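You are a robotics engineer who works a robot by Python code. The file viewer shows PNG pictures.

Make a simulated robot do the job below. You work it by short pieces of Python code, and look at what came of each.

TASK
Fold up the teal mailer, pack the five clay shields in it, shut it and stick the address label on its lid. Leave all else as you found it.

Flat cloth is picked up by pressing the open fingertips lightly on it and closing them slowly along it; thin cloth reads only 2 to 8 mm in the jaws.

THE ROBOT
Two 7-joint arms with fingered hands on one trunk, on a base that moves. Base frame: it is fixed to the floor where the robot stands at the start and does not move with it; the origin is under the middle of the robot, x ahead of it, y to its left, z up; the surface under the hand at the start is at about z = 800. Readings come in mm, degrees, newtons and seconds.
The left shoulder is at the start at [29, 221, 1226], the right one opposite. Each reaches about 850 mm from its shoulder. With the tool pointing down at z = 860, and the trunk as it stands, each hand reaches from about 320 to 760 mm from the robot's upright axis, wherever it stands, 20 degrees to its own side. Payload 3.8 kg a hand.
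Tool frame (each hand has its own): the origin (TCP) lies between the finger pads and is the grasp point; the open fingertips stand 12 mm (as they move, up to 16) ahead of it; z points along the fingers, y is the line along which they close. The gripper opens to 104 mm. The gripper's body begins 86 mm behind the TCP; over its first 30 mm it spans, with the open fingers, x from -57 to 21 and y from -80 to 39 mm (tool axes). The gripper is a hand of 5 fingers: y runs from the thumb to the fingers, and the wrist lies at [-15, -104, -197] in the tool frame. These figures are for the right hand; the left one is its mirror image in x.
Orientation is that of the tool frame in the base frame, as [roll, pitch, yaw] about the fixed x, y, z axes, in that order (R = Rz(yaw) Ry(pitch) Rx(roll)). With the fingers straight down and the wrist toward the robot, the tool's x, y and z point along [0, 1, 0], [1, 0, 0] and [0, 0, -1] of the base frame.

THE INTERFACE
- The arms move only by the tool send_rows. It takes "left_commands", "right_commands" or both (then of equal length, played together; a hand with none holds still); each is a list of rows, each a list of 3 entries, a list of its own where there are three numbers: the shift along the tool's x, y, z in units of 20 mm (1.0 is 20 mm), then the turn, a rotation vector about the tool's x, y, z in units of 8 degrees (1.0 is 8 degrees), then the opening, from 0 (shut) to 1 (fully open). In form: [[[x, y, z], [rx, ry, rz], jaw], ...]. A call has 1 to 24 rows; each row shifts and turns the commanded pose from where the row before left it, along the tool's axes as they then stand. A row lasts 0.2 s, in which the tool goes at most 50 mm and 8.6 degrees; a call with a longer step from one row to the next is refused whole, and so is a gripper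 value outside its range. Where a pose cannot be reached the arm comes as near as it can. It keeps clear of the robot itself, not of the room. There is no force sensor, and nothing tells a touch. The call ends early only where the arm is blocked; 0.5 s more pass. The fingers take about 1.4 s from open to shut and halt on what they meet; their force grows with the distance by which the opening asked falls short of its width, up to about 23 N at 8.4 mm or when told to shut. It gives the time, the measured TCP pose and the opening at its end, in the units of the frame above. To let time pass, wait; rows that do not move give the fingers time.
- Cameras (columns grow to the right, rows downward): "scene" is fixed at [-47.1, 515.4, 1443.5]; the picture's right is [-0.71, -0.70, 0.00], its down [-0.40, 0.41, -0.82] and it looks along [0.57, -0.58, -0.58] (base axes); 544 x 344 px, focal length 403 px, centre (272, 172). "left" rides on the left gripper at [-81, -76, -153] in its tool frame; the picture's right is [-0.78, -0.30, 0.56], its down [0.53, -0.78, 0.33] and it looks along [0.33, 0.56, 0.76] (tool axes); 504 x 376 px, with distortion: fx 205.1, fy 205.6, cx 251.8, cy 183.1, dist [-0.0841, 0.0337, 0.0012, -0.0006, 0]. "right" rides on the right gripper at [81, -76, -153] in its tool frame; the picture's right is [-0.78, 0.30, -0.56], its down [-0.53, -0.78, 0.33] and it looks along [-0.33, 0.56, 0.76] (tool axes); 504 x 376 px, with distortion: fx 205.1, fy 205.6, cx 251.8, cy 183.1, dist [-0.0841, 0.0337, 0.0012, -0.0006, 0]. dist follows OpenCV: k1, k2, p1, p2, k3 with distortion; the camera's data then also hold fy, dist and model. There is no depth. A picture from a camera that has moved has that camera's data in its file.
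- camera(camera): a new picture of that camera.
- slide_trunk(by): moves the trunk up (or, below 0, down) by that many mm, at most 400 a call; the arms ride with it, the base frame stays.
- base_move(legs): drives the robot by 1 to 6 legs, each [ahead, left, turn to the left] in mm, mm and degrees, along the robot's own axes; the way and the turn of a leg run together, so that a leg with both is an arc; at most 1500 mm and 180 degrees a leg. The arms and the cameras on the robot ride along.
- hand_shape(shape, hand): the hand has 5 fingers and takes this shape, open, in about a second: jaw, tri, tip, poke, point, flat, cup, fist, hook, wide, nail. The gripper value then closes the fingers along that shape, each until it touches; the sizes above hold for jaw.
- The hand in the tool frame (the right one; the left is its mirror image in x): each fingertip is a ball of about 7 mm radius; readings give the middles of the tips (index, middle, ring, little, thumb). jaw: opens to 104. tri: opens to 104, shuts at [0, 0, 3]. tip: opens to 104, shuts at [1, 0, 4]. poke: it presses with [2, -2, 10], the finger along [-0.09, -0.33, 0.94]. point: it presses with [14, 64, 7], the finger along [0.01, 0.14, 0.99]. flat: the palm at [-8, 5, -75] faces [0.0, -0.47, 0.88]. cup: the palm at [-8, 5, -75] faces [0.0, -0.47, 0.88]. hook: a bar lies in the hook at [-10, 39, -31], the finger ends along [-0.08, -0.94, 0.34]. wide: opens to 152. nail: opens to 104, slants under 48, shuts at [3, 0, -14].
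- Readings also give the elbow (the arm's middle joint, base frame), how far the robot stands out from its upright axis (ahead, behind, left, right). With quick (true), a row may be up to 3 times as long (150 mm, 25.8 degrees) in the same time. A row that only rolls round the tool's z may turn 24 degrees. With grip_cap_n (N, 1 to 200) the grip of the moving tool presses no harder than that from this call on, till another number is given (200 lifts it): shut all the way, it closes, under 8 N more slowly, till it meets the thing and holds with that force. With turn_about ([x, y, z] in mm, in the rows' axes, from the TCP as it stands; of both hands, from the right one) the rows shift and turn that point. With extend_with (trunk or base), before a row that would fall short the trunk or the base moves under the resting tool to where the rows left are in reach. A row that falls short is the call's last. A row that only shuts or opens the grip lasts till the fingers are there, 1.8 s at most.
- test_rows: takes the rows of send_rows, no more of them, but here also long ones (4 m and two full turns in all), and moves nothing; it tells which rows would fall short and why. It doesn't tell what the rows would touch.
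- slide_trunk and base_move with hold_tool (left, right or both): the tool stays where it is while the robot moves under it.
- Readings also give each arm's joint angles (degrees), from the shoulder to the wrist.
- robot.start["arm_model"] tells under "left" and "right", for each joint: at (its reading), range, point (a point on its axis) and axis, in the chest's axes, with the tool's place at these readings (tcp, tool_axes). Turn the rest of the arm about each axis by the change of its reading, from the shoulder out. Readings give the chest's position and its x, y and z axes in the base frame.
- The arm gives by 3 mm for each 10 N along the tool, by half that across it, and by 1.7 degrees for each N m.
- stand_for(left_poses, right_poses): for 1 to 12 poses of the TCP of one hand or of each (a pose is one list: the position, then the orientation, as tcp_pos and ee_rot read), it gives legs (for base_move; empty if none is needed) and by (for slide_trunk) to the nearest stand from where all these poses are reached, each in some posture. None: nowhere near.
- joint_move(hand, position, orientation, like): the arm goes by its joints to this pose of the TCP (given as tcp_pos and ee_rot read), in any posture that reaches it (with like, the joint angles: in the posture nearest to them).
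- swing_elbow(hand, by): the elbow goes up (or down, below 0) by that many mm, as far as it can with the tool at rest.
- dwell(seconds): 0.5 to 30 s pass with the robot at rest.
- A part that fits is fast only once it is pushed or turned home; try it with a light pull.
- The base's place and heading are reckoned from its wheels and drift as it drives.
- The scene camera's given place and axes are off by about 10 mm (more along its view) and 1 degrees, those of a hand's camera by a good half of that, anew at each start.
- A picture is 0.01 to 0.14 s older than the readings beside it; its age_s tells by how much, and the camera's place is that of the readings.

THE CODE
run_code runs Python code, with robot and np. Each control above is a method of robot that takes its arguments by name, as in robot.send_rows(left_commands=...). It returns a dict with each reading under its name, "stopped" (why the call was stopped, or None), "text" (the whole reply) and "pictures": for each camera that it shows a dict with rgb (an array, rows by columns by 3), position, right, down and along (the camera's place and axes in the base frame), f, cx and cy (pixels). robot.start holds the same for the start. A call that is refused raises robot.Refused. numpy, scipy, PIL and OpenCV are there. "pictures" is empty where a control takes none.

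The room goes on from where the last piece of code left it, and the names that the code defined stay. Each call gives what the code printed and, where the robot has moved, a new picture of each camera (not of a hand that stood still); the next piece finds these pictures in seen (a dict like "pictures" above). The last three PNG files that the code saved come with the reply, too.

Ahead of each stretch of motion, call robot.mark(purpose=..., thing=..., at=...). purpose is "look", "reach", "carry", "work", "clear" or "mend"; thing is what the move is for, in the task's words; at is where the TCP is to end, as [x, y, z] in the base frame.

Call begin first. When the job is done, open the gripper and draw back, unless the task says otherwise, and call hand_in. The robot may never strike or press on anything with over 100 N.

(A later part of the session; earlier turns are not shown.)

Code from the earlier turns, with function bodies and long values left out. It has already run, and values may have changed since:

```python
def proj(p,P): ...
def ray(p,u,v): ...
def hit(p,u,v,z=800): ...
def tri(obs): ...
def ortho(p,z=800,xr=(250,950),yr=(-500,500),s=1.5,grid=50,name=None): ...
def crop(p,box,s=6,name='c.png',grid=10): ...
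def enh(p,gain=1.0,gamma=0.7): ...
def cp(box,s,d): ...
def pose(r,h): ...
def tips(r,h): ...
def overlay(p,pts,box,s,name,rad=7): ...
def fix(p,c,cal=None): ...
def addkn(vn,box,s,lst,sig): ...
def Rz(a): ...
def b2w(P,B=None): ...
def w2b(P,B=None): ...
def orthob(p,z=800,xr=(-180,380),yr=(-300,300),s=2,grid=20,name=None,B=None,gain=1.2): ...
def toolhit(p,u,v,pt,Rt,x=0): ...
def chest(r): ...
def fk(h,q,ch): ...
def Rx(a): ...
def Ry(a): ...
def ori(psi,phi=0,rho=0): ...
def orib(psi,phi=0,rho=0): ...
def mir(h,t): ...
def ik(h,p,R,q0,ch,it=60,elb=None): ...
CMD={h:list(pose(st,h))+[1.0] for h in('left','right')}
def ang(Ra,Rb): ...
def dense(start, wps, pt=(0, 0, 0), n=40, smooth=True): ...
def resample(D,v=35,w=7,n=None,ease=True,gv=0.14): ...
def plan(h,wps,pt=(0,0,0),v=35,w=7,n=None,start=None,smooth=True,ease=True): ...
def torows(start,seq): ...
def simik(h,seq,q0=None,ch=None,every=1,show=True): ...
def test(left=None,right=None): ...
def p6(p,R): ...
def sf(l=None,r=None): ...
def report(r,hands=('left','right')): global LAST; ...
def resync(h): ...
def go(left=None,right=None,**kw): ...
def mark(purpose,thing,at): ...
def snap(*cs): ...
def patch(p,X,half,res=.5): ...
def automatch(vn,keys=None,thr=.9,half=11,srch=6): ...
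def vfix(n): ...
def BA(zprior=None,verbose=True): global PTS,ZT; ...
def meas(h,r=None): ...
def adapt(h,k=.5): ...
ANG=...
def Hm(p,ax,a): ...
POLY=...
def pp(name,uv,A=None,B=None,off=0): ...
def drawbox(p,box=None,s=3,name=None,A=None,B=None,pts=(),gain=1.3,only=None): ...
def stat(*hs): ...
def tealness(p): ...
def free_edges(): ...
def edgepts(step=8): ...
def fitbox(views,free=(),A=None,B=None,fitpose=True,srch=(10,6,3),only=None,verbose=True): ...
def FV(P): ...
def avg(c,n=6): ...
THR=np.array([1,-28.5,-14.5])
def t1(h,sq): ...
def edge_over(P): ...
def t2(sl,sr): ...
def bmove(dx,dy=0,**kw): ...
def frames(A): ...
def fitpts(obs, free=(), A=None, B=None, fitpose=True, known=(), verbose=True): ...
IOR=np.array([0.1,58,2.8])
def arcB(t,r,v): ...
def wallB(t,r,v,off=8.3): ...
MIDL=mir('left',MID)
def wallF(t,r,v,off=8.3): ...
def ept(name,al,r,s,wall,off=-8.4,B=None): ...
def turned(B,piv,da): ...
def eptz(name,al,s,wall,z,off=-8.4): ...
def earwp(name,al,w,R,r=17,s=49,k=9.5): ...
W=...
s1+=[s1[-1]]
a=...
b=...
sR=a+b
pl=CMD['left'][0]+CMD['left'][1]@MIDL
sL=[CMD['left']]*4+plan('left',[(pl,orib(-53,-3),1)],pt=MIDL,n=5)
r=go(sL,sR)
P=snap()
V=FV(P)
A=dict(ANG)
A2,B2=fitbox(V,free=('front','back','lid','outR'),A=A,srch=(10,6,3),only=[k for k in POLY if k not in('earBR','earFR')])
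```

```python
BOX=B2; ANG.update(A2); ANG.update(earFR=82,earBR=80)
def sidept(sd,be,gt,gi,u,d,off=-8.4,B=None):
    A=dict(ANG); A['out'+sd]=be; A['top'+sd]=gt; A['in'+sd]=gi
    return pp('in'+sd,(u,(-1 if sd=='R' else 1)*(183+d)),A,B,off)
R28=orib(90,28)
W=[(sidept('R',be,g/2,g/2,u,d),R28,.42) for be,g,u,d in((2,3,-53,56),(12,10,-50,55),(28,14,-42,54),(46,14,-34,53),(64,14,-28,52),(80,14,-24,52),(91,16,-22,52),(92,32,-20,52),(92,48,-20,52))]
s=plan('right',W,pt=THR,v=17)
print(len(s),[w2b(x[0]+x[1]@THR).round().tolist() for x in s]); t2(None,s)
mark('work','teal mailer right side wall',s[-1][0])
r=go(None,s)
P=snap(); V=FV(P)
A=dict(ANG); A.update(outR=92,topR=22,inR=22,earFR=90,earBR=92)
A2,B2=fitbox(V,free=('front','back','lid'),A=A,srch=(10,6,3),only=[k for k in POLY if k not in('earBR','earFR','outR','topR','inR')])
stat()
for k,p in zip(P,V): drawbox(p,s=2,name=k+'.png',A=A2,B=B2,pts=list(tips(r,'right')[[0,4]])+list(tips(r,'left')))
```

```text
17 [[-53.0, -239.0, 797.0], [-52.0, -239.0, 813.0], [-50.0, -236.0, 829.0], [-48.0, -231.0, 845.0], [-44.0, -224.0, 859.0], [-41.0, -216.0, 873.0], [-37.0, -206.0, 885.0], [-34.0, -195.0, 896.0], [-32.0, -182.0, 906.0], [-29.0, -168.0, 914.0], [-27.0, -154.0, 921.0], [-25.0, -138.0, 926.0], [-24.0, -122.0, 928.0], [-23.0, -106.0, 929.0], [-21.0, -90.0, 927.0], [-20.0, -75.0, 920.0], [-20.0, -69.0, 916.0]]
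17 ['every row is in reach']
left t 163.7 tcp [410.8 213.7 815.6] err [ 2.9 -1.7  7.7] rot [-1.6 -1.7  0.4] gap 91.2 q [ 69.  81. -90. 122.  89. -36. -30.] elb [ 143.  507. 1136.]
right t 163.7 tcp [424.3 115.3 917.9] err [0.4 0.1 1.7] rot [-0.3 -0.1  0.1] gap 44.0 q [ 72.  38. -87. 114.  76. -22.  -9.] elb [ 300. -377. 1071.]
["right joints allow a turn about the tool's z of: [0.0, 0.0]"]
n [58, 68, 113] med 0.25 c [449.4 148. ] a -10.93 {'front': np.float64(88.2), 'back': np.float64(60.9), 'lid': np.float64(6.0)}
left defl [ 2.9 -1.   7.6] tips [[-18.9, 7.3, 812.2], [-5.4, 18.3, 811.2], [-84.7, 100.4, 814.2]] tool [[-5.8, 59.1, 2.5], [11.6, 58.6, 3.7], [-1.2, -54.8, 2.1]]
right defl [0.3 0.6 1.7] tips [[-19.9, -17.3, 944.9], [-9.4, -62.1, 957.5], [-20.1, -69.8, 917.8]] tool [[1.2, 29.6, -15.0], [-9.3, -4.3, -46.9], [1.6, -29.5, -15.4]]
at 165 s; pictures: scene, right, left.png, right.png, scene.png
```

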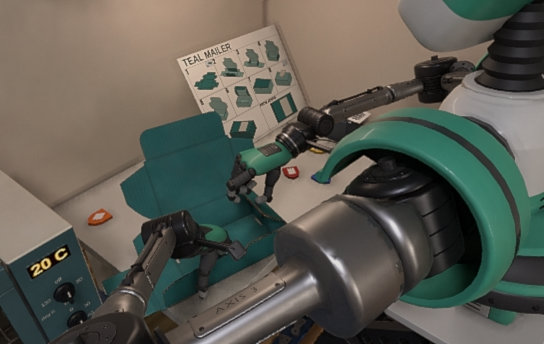

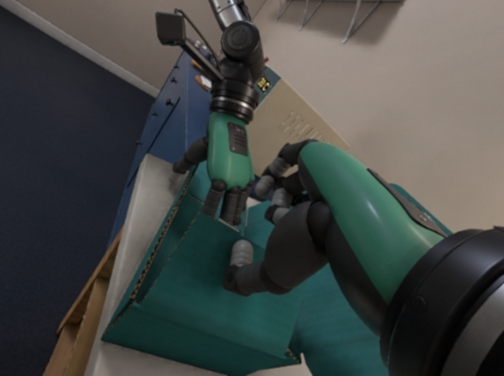

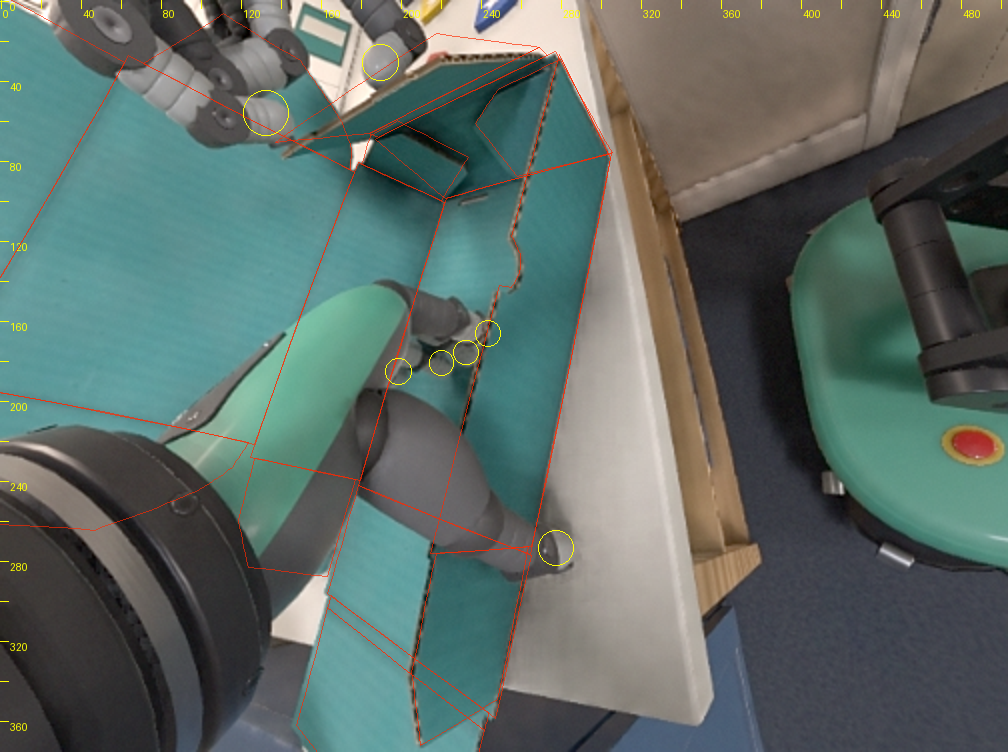

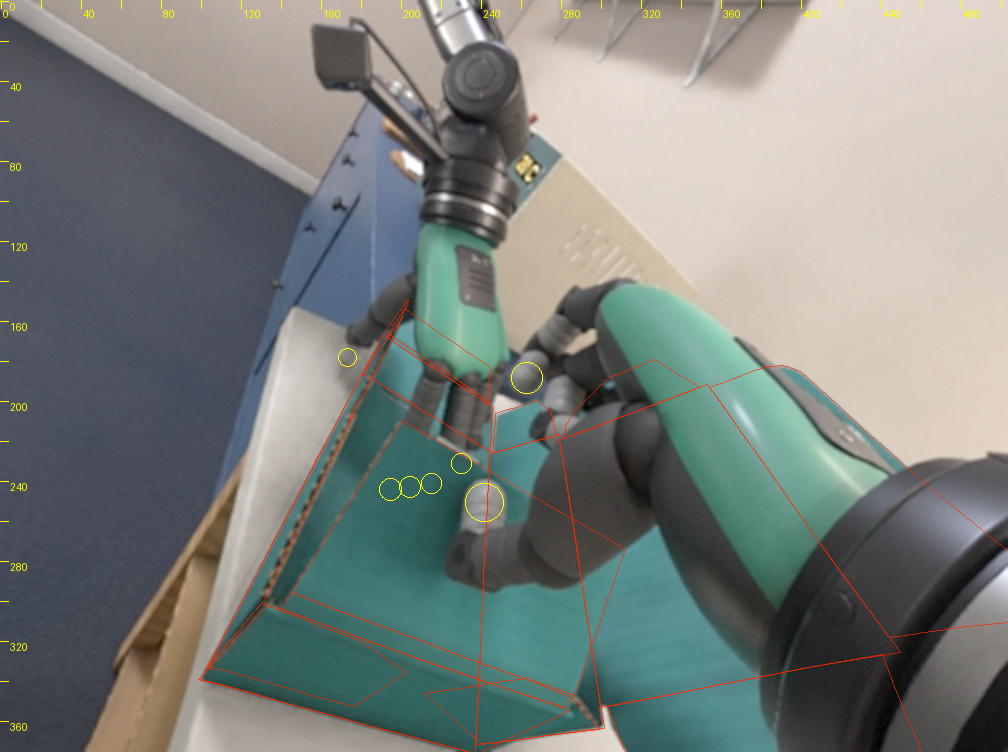

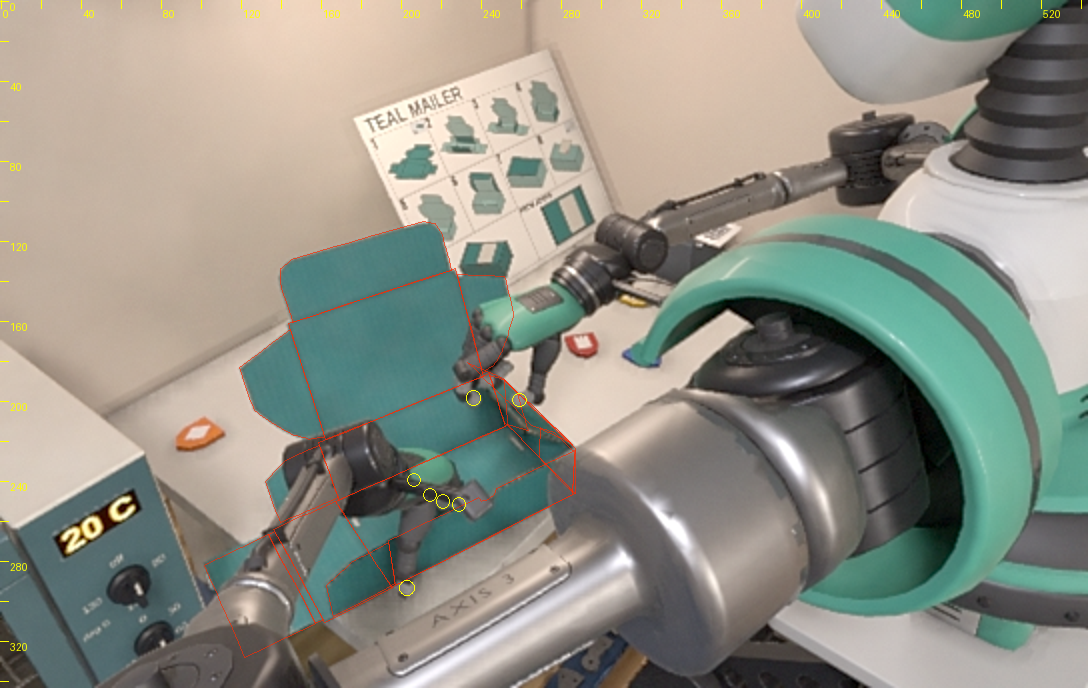

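```python
BOX=B2; ANG.update(A2); ANG.update(back=64,lid=1)
W=[(b2w((-18,v,z)),orib(90,28),.42) for v,z in((-125,926),(-185,917),(-240,908),(-283,890))]
s=plan('right',W,pt=THR,v=32)
t2(None,s)
mark('reach','teal mailer right side wall',s[-1][0])
r=go(None,s)
r=robot.hand_shape(shape='jaw',hand='right'); CMD['right'][2]=1.; report(r)
P=snap(); V=FV(P)
A=dict(ANG); A.update(outR=46,topR=10,inR=10,earFR=82,earBR=80)
A2,B2=fitbox(V,free=('front','back','lid','outR','inR'),A=A,srch=(14,10,6,3),only=[k for k in POLY if k not in('earBR','earFR')])
stat()
for k,p in zip(P,V): drawbox(p,s=2,name=k+'.png',A=A2,B=B2,pts=list(tips(r,'right'))+list(tips(r,'left')))
```

```text
8 ['every row is in reach']
left t 169.4 tcp [410.8 213.9 815.5] err [ 2.9 -1.5  7.6] rot [-1.6 -1.7  0.4] gap 91.6 q [ 69.  81. -90. 122.  89. -36. -30.] elb [ 143.  507. 1136.]
right t 169.4 tcp [385.9 -93.9 890.4] err [ 0.8  1.4 -0.2] rot [ 0.  -0.3  0. ] gap 44.4 q [ 50.  77. -71. 126. 132. -29. -76.] elb [ 144. -500. 1113.]
["right joints allow a turn about the tool's z of: [20.0, -170.0]"]
left t 170.6 tcp [410.8 213.9 815.5] err [ 2.9 -1.5  7.6] rot [-1.6 -1.7  0.4] gap 91.6 q [ 69.  81. -90. 122.  89. -36. -30.] elb [ 143.  507. 1136.]
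right t 170.6 tcp [386.1 -94.3 890.5] err [ 1.   1.  -0.1] rot [-0.1 -0.3  0.1] gap 93.4 q [ 50.  77. -71. 126. 132. -29. -76.] elb [ 144. -500. 1113.]
n [85, 130, 156] med 0.45 c [449.6 148.2] a -10.78 {'front': np.float64(87.1), 'back': np.float64(64.5), 'lid': np.float64(1.5), 'outR': np.float64(49.7), 'inR': np.float64(9.7)}
left defl [ 3.  -0.8  7.6] tips [[-18.9, 7.1, 812.1], [-5.4, 18.2, 811.1], [-83.8, 101.8, 813.7]] tool [[-5.8, 59.1, 2.5], [11.6, 58.6, 3.7], [0.6, -55.5, 2.6]]
right defl [0.8 1.2 0.5] tips [[-22.8, -197.2, 916.0], [-6.2, -201.2, 911.5], [-16.8, -300.9, 860.8]] tool [[6.3, 58.5, 2.2], [-10.3, 52.8, 4.3], [0.8, -59.0, 2.3]]
at 172 s; pictures: scene, right, left.png, right.png, scene.png
```

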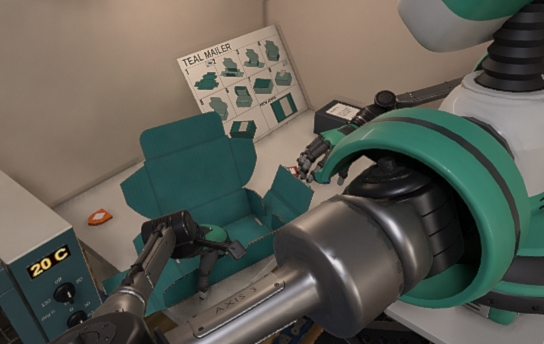

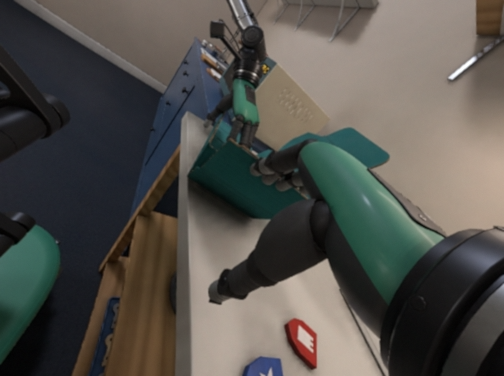

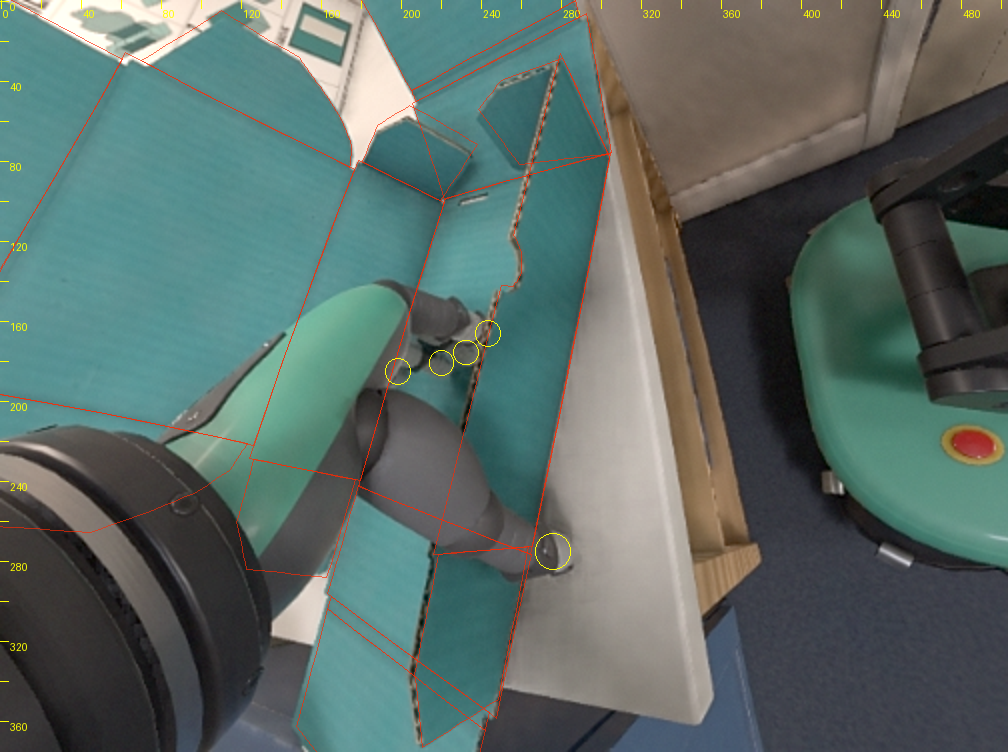

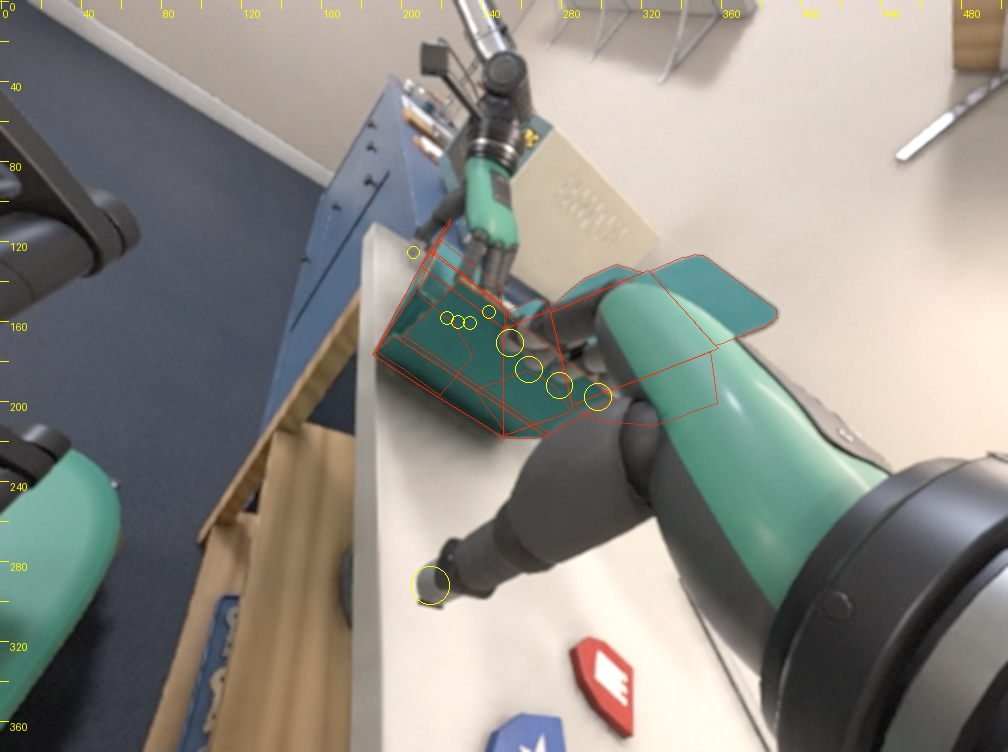

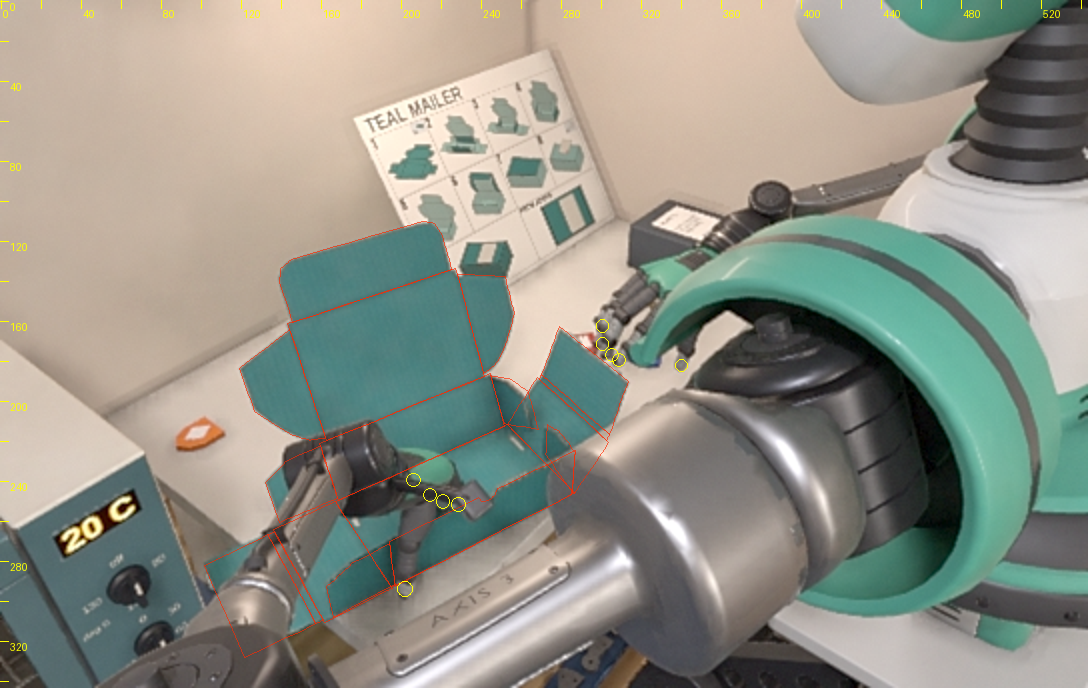

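```python
BOX=B2; ANG.update(A2)
def zt(g): return 3.5+14*g*(1-g)
def pinchpose(sd,Fp,Tp=None,u=-12,phi=None,g=None,B=None):
    # Fp,Tp: finger and thumb centres as (outboard distance, z); sd side R or L
    sg=-1 if sd=='R' else 1; B=B or BOX; Fp=np.array(Fp,float)
    if Tp is not None:
        d=Fp-np.array(Tp,float); g=np.clip((np.linalg.norm(d)-15)/104,0,1); phi=np.degrees(np.arctan2(d[1],-d[0]))
    R=ori(-sg*90+B['a'],phi); p=b2w((u,sg*Fp[0],Fp[1]),B)-R@np.array([0,7+52*g,zt(g)])
    return (p,R,float(g))
def Fof(sd,be,gam,d,off=-8.4):
    q=w2b(sidept(sd,be,gam/2,gam/2,0,d,off)); return (abs(q[1]),q[2])
W=[pinchpose('R',(192,900),phi=24,g=.85),pinchpose('R',Fof('R',63,20,48),phi=21,g=.8),pinchpose('R',Fof('R',78,22,48),phi=18,g=.75),pinchpose('R',Fof('R',92,28,48),phi=16,g=.7),pinchpose('R',Fof('R',92,52,48),phi=16,g=.6),
   pinchpose('R',Fof('R',92,74,48),(123,877)),pinchpose('R',Fof('R',92,92,48),(118.5,862)),pinchpose('R',Fof('R',92,108,48),(118,851))]
s=plan('right',W,v=17)
print(len(s),[(w2b(x[0]+x[1]@[0,7+52*x[2],zt(x[2])]).round().tolist(),round(x[2],2)) for x in s]); t2(None,s)
mark('work','teal mailer right side wall',s[-1][0])
r=go(None,s)
P=snap(); V=FV(P)
A=dict(ANG); A.update(outR=92,topR=54,inR=54,earFR=90,earBR=92)
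A2,B2=fitbox(V,free=('front','back','lid'),A=A,srch=(10,6,3),only=[k for k in POLY if k not in('earBR','earFR','outR','topR','inR')])
stat()
for k,p in zip(P,V): drawbox(p,s=2,name=k+'.png',A=A2,B=B2,pts=list(tips(r,'right'))+list(tips(r,'left')))
```

```text
14 [([-15.0, -195.0, 907.0], np.float64(0.93)), ([-11.0, -186.0, 901.0], np.float64(0.84)), ([-11.0, -173.0, 907.0], np.float64(0.82)), ([-12.0, -159.0, 914.0], np.float64(0.81)), ([-12.0, -145.0, 919.0], np.float64(0.78)), ([-12.0, -131.0, 923.0], np.float64(0.76)), ([-12.0, -116.0, 923.0], np.float64(0.74)), ([-12.0, -100.0, 923.0], np.float64(0.72)), ([-12.0, -85.0, 922.0], np.float64(0.69)), ([-12.0, -73.0, 914.0], np.float64(0.63)), ([-12.0, -63.0, 904.0], np.float64(0.56)), ([-12.0, -55.0, 891.0], np.float64(0.51)), ([-12.0, -52.0, 874.0], np.float64(0.51)), ([-12.0, -52.0, 865.0], np.float64(0.5))]
14 ['every row is in reach']
left t 177.6 tcp [409.  213.7 815.4] err [ 1.1 -1.7  7.5] rot [-1.6 -1.6  0.5] gap 91.9 q [ 69.  81. -90. 122.  89. -36. -30.] elb [ 143.  507. 1136.]
right t 177.6 tcp [421.1  67.1 879. ] err [-0.6  1.3 14.1] rot [ 1.7 -0.8 -0.1] gap 51.9 q [ 73.  40. -87. 114.  75. -36.  -8.] elb [ 295. -386. 1077.]
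["right joints allow a turn about the tool's z of: [110.0, -170.0]"]
n [67, 62, 119] med 0.32 c [448.9 147.6] a -10.66 {'front': np.float64(85.2), 'back': np.float64(59.9), 'lid': np.float64(7.7)}
left defl [ 1.  -1.6  7.5] tips [[-20.7, 6.5, 811.9], [-7.3, 18.2, 810.0], [-86.9, 101.6, 815.2]] tool [[-5.8, 59.1, 2.5], [11.9, 58.0, 4.6], [-0.2, -56.7, 1.1]]
right defl [-0.9  1.  13.8] tips [[-18.2, -48.7, 882.9], [-2.4, -56.7, 883.7], [-12.2, -116.6, 867.8]] tool [[5.4, 36.2, 4.8], [-10.4, 28.6, 2.2], [-0.6, -33.4, 3.4]]
at 179 s; pictures: scene, right, left.png, right.png, scene.png
```

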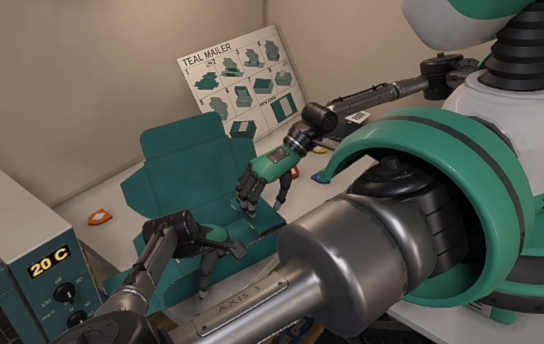

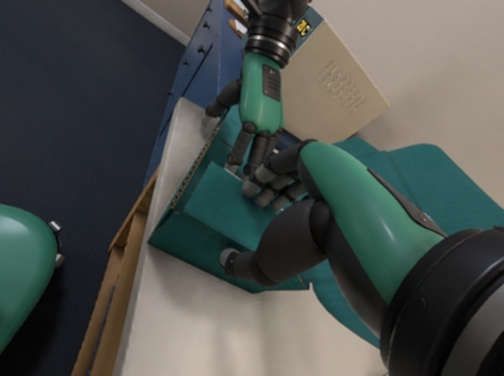

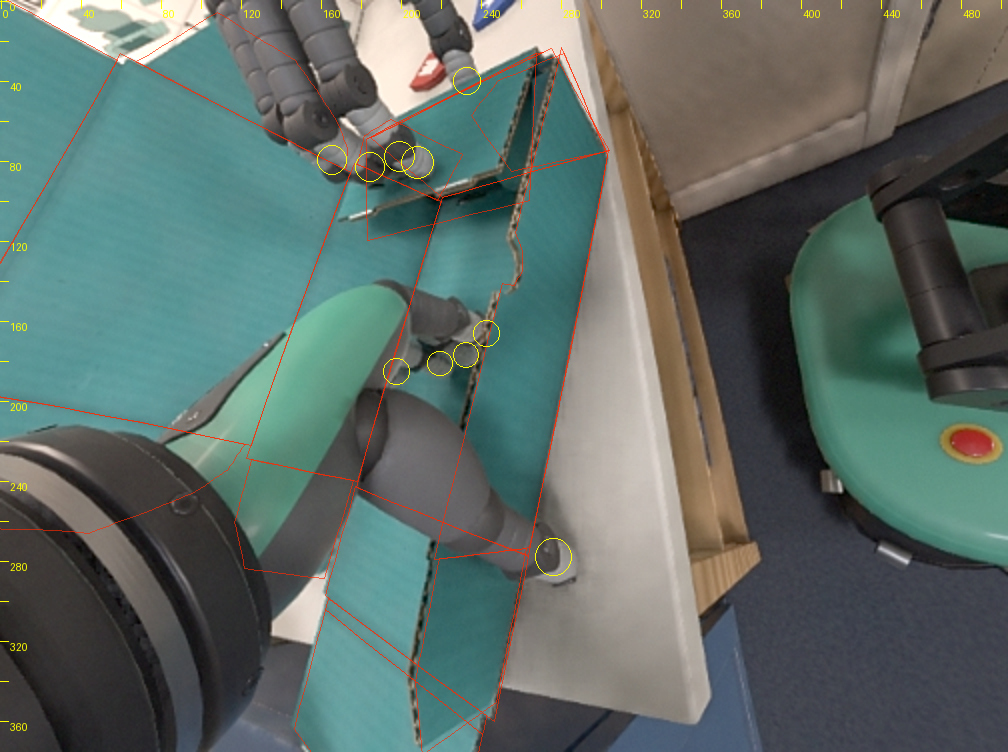

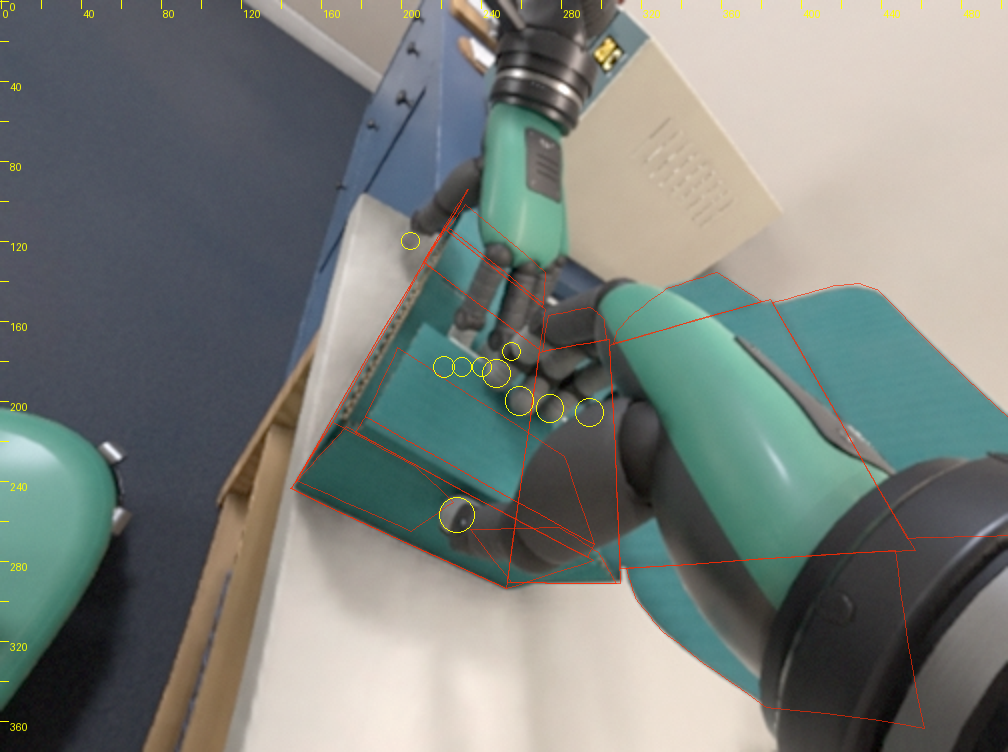

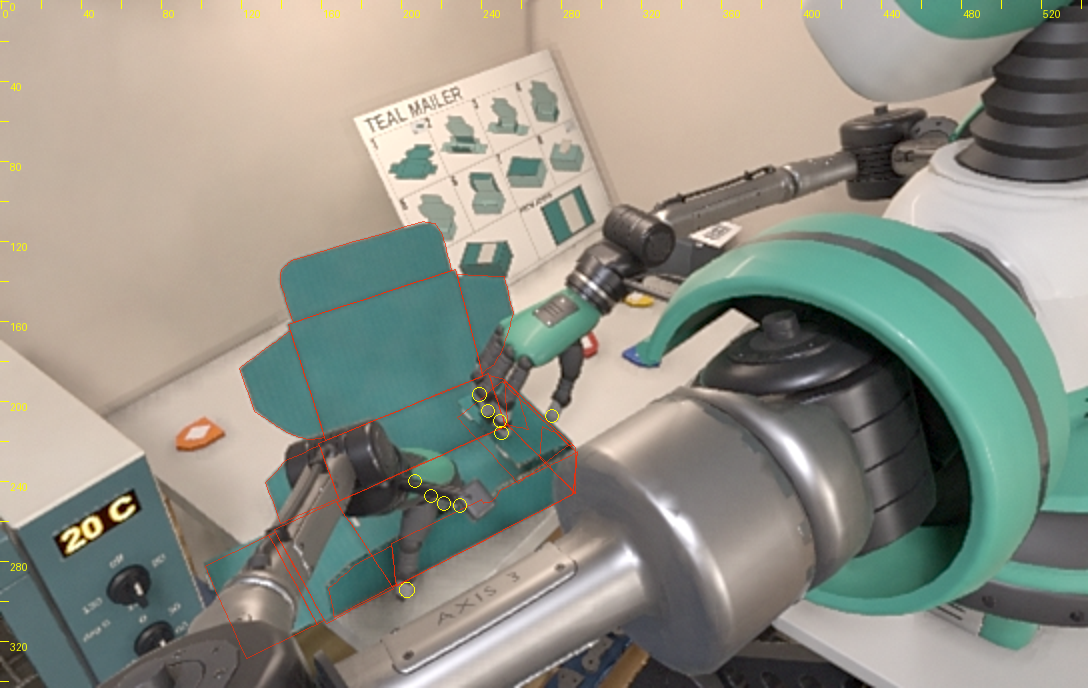

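```python
for k,p in zip(P,V):
    if k=='right': crop(enh(p,2.2),(130,130,330,310),5,k+'.png')
    if k=='left': crop(enh(p,1.8),(130,0,320,140),6,k+'.png')
    if k=='scene': crop(enh(p,2.0),(215,160,305,250),10,k+'.png')
print(r['right_fingertips'], w2b(tips(r,'right')).round(1))
```

```text
[[5.4, 36.2, 4.8], [-10.4, 28.6, 2.2], [-27.0, 33.5, -0.5], [-42.7, 36.9, -12.2], [-0.6, -33.4, 3.4]] [[ -18.2  -48.7  882.9]
 [  -2.4  -56.7  883.7]
 [  14.2  -52.6  887.7]
 [  29.7  -52.1  900. ]
 [ -12.2 -116.6  867.8]]
at 179 s; pictures: left.png, right.png, scene.png
```

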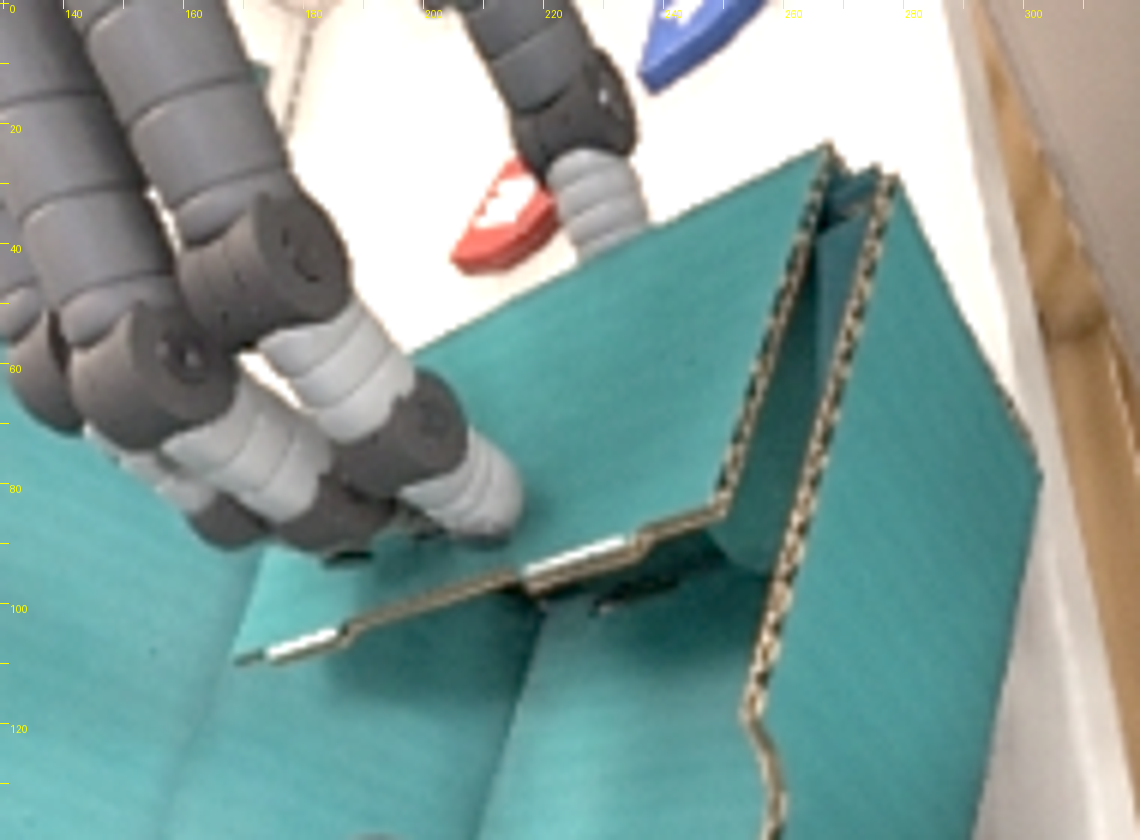

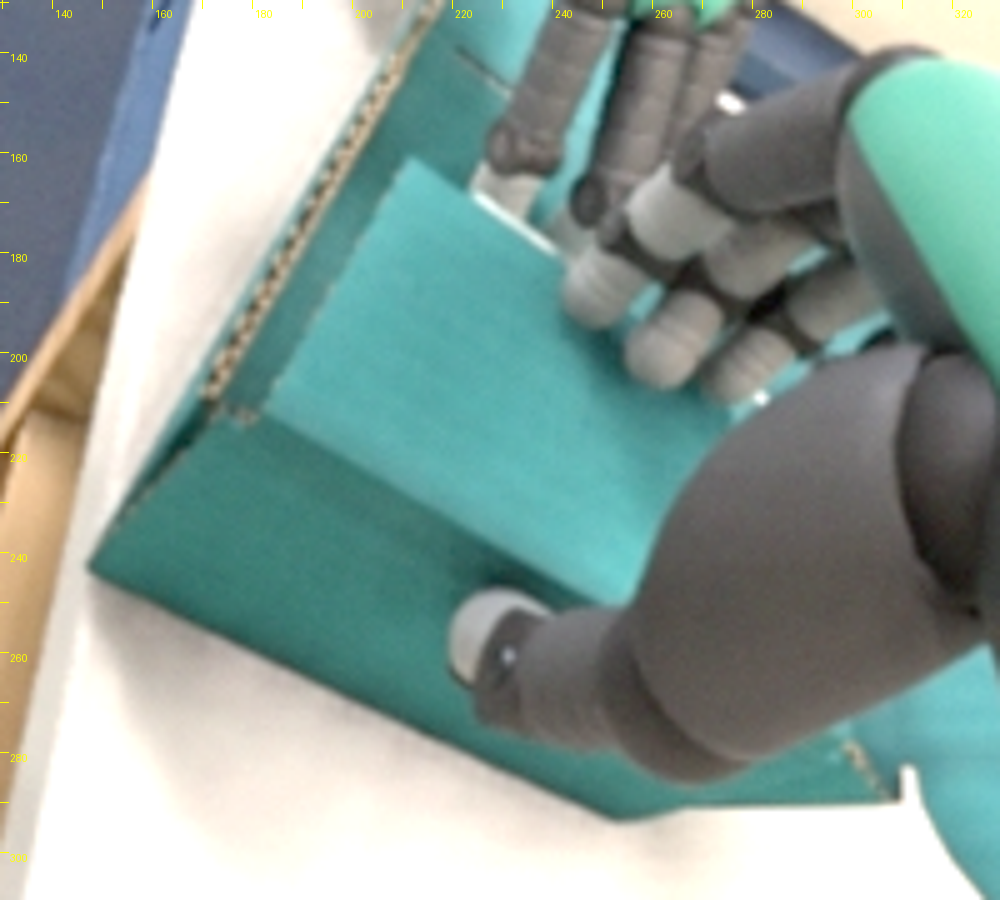

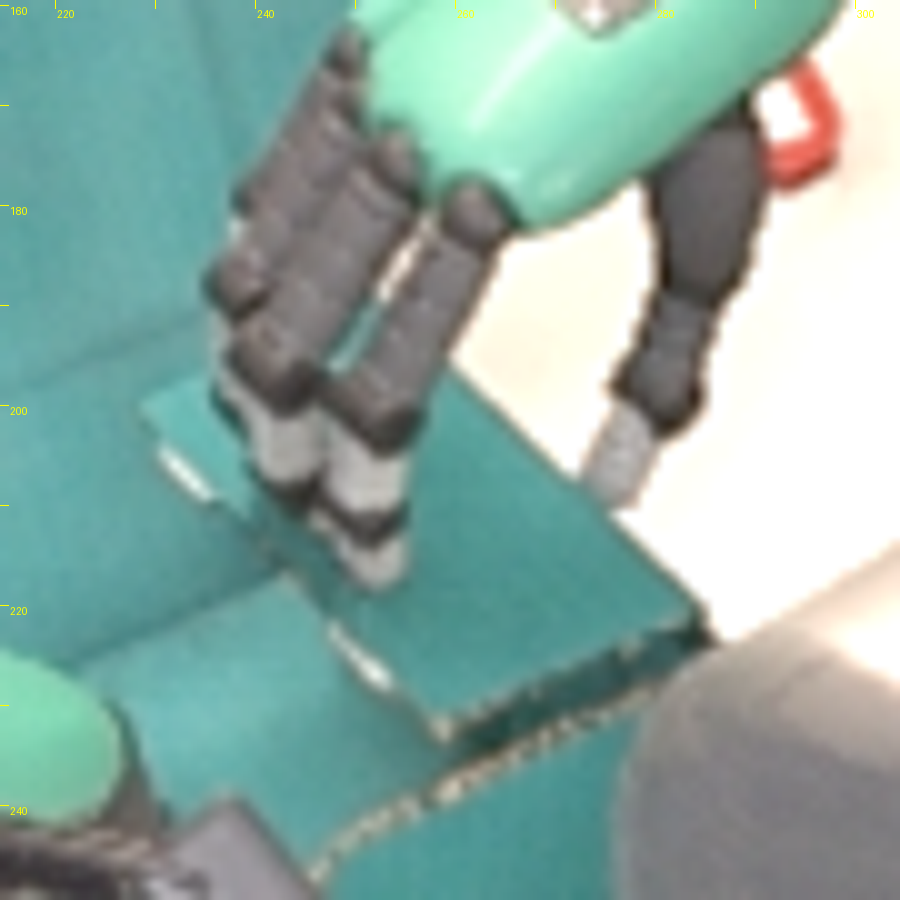

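```python
BOX=B2; ANG.update(A2); ANG.update(back=62,lid=3)
c=CMD['right']; sR=plan('right',[(c[0]+[0,0,6],c[1],c[2])],n=2,ease=False)
THJ=np.array([0,-60,2.])
pT=b2w((-33,143,864)); Rw=orib(0,8)
W=[(b2w((-90,104,835)),orib(-50,-1),1),(b2w((-95,120,853)),orib(-32,4),1),(pT+Rw@THJ,Rw,1)]
sL=plan('left',W,pt=THJ,v=28)
t2(sL,sR); simik('left',sL,every=3)
mark('mend','teal mailer front and back walls',sL[-1][0])
r=go(sL,sR)
r=robot.hand_shape(shape='wide',hand='left'); CMD['left'][2]=1.; report(r)
P=snap(); V=FV(P)
A=dict(ANG); A.update(outR=92,topR=30,inR=58,earFR=90,earBR=95,front=78)
A2,B2=fitbox(V,free=('front','back','lid'),A=A,srch=(10,6,3),only=[k for k in POLY if k not in('earBR','earFR','outR','topR','inR')])
stat(); print(r['left_fingertips'])
for k,p in zip(P,V): drawbox(p,s=2,name=k+'.png',A=A2,B=B2,pts=list(tips(r,'right'))+list(tips(r,'left')))
```

```text
10 ['every row is in reach']
0 [408. 214. 821.] q [ 70.  80. -90. 122.  88. -38. -28.] e0.0 elb [ 139.  502. 1140.] wr [ 377.  307. 1022.]
3 [420. 237. 858.] q [ 71.  89. -89. 128.  80. -31.  -8.] e0.0 elb [  99.  511. 1161.] wr [ 350.  330. 1049.]
6 [433. 268. 862.] q [ 70.  94. -90. 131.  53. -29.  28.] e0.0 elb [  78.  513. 1170.] wr [ 328.  337. 1047.]
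9 [443. 294. 864.] q [ 71.  95. -92. 133.  33. -35.  57.] e0.0 elb [  72.  513. 1172.] wr [ 317.  333. 1045.]
left t 184.3 tcp [441.5 295.3 864.4] err [-1.4  1.   0.4] rot [-0.1 -0.3  0.2] gap 96.1 q [ 69.  96. -91. 134.  31. -34.  58.] elb [  75.  515. 1171.]
right t 184.3 tcp [423.1  65.7 878.6] err [ 1.4 -0.1  7.7] rot [ 1.4 -0.1 -0.1] gap 52.4 q [ 73.  40. -87. 114.  75. -36.  -8.] elb [ 294. -384. 1078.]
["left joints allow a turn about the tool's z of: [10.0, -120.0]", "right joints allow a turn about the tool's z of: [110.0, -170.0]"]
left t 185.4 tcp [442.4 294.9 862.7] err [-0.5  0.6 -1.3] rot [-0.1 -0.3  0.2] gap 151.7 q [ 69.  96. -91. 134.  31. -34.  58.] elb [  74.  515. 1172.]
right t 185.4 tcp [423.1  65.7 878.6] err [ 1.4 -0.1  7.7] rot [ 1.4 -0.1 -0.1] gap 52.4 q [ 73.  40. -87. 114.  75. -36.  -8.] elb [ 294. -384. 1078.]
n [77, 79, 119] med 0.46 c [449.7 147.9] a -10.90 {'front': np.float64(85.1), 'back': np.float64(61.0), 'lid': np.float64(6.7)}
left defl [ 0.1  0.6 -1. ] tips [[45.8, 137.5, 888.4], [44.9, 155.1, 887.0], [-117.7, 144.1, 864.7]] tool [[-6.2, 82.3, -14.0], [11.4, 81.2, -12.7], [0.8, -82.9, -14.1]]
right defl [1.8 0.4 8. ] tips [[-15.5, -53.6, 882.4], [0.7, -47.4, 884.5], [-10.3, -115.1, 869.1]] tool [[5.5, 31.7, 3.6], [-10.7, 38.3, 3.0], [0.0, -31.2, 2.4]]
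[[-6.2, 82.3, -14.0], [11.4, 81.2, -12.7], [27.2, 80.9, -13.8], [44.5, 75.8, -36.1], [0.8, -82.9, -14.1]]
at 185 s; pictures: scene, left, left.png, right.png, scene.png
```

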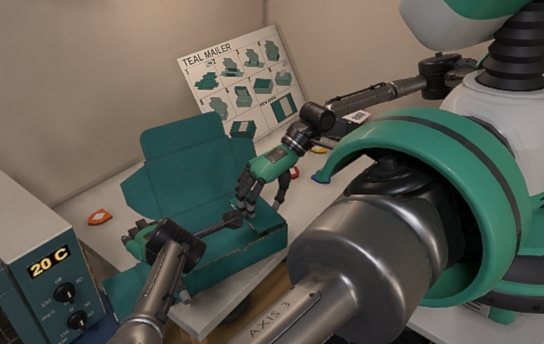

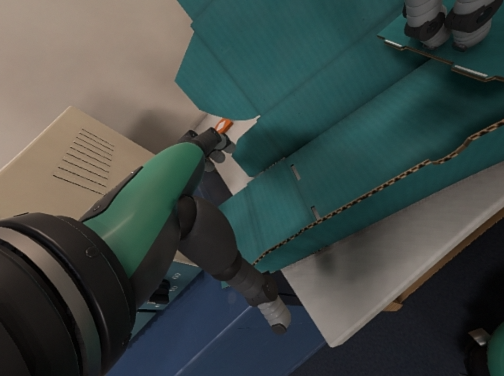

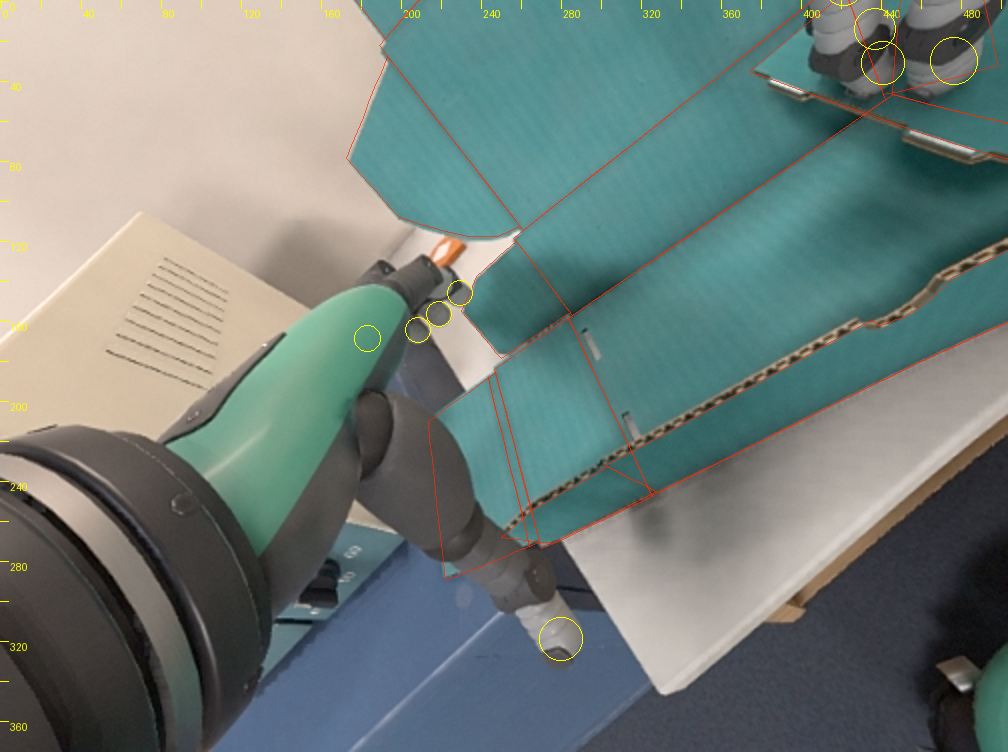

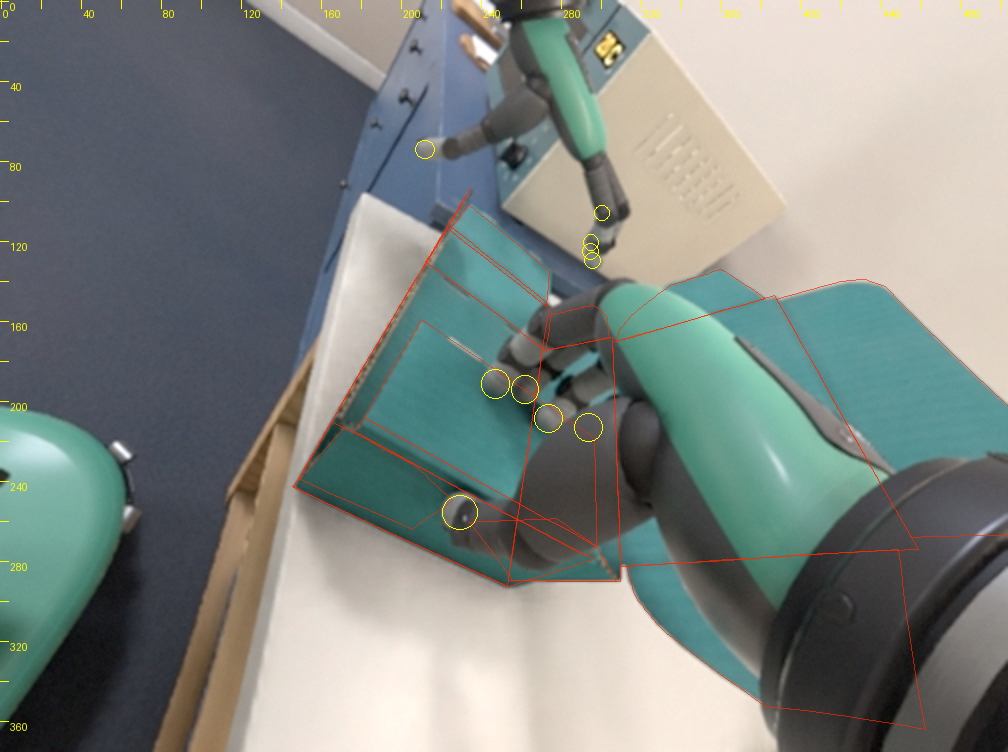

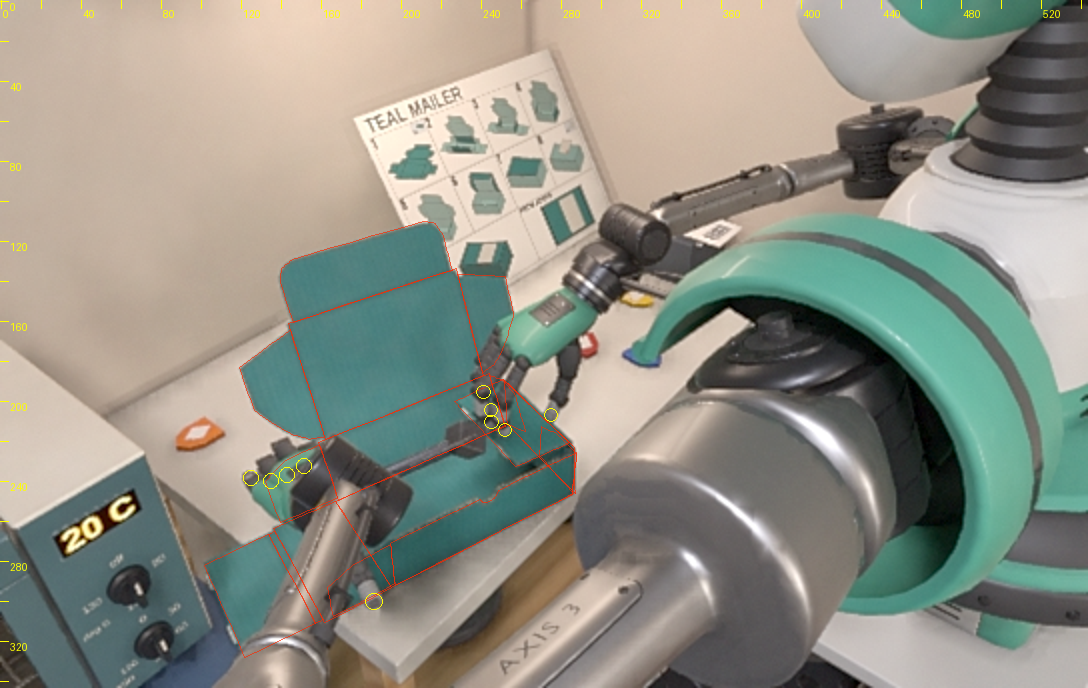

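```python
pr=V[1]
crop(enh(pr,1.5),(195,20,330,140),8,'right.png')
pl_,Rl_=meas('left')
def tpl(px,py,x=0):
    a=hit(pr,px,py,800); o=pr['position']; a=(a-pl_)@Rl_; o=(o-pl_)@Rl_; t=(x-o[0])/(a[0]-o[0]); return (o+t*(a-o)).round(1)
for n,(px,py),x in [('ttip',(212.5,75),0),('IP',(224.5,74.5),0),('MCP',(243.5,66),0),('imcp',(298.5,82),-10),('pip',(310,104),-8),('itip',(296,129),-6)]:
    print(n,tpl(px,py,x))
```

```text
ttip [  0.  -82.3 -13.5]
IP [  0.  -65.9 -24.7]
MCP [  0.  -46.  -51.6]
imcp [-10.   34.7 -80.2]
pip [ -8.   70.8 -63.4]
itip [ -6.   80.8 -15.1]
at 185 s; pictures: right.png
```

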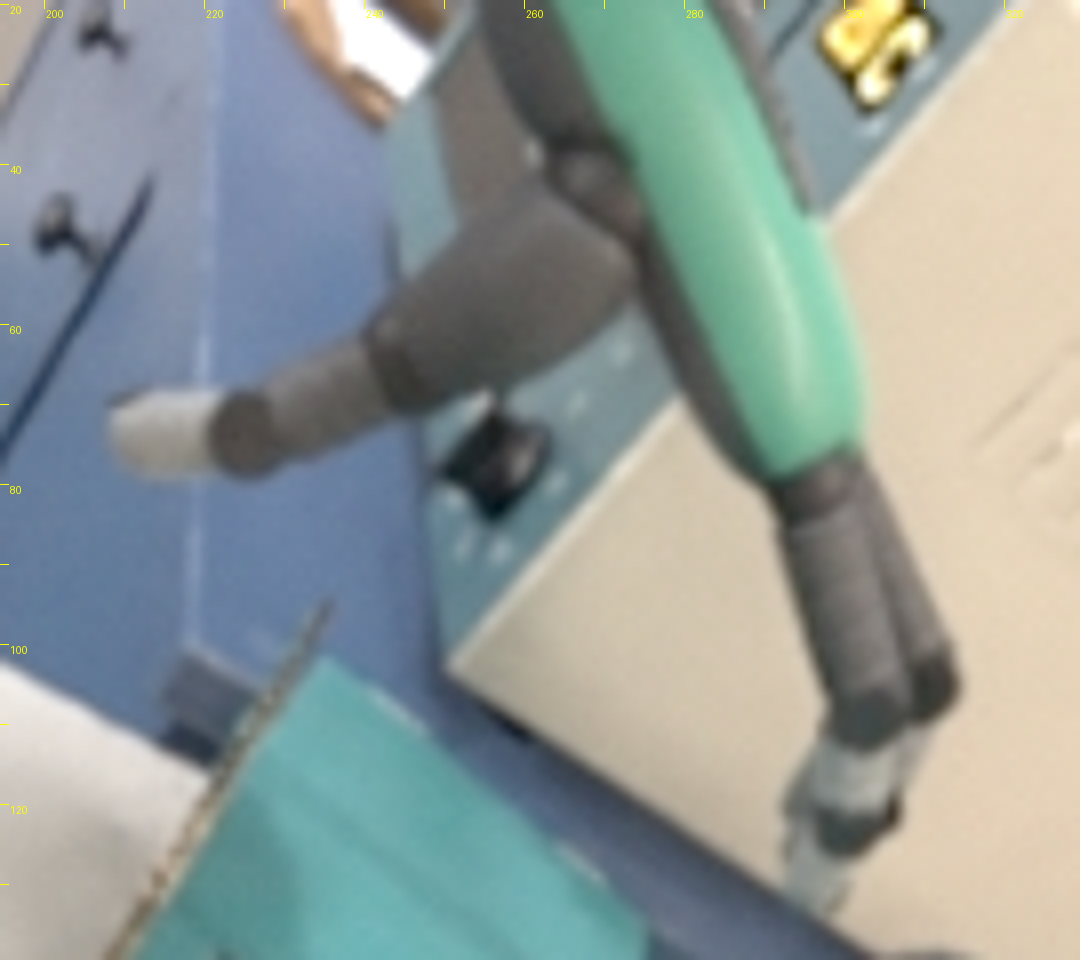

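```python
BOX=B2; ANG.update(front=85,back=62,lid=4)
FW=np.array([0,82.,-14])
W=[(b2w((72,143,884)),orib(0,1),1),(b2w((102,143,868)),orib(0,-6),1),(b2w((108,143,848)),orib(0,-10),1),(b2w((96,143,848)),orib(0,-10),1),(b2w((76,143,851)),orib(0,-6),1)]
sL=plan('left',W,pt=FW,v=16)
for x in sL: print(w2b(x[0]+x[1]@FW).round(),w2b(x[0]+x[1]@[0,-83,-14]).round(),w2b(x[0]+x[1]@[0,-66,-24.7]).round())
t2(sL,None); simik('left',sL,every=3)
```

```text
[ 53. 143. 888.] [-111.  142.  871.] [-95. 142. 884.]
[ 69. 143. 885.] [-96. 143. 880.] [-79. 143. 891.]
[ 84. 143. 880.] [-80. 143. 884.] [-63. 143. 894.]
[ 99. 143. 871.] [-65. 143. 885.] [-47. 143. 895.]
[107. 143. 854.] [-57. 143. 878.] [-38. 143. 886.]
[ 98. 143. 848.] [-64. 143. 877.] [-46. 143. 884.]
[ 83. 143. 849.] [-80. 143. 871.] [-62. 143. 879.]
[ 76. 143. 851.] [-88. 143. 868.] [-70. 143. 877.]
8 ['every row is in reach']
0 [450. 293. 866.] q [ 70.  94. -89. 132.  38. -37.  53.] e0.0 elb [  83.  513. 1170.] wr [ 330.  331. 1051.]
3 [493. 285. 864.] q [ 74.  80. -84. 119.  59. -51.  39.] e0.0 elb [ 149.  502. 1146.] wr [ 410.  316. 1070.]
6 [477. 288. 846.] q [ 73.  80. -86. 120.  58. -51.  39.] e0.0 elb [ 146.  503. 1144.] wr [ 403.  318. 1055.]
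7 [470. 290. 846.] q [ 72.  82. -86. 122.  56. -49.  40.] e0.0 elb [ 136.  505. 1147.] wr [ 391.  320. 1053.]
at 185 s; pictures: scene
```

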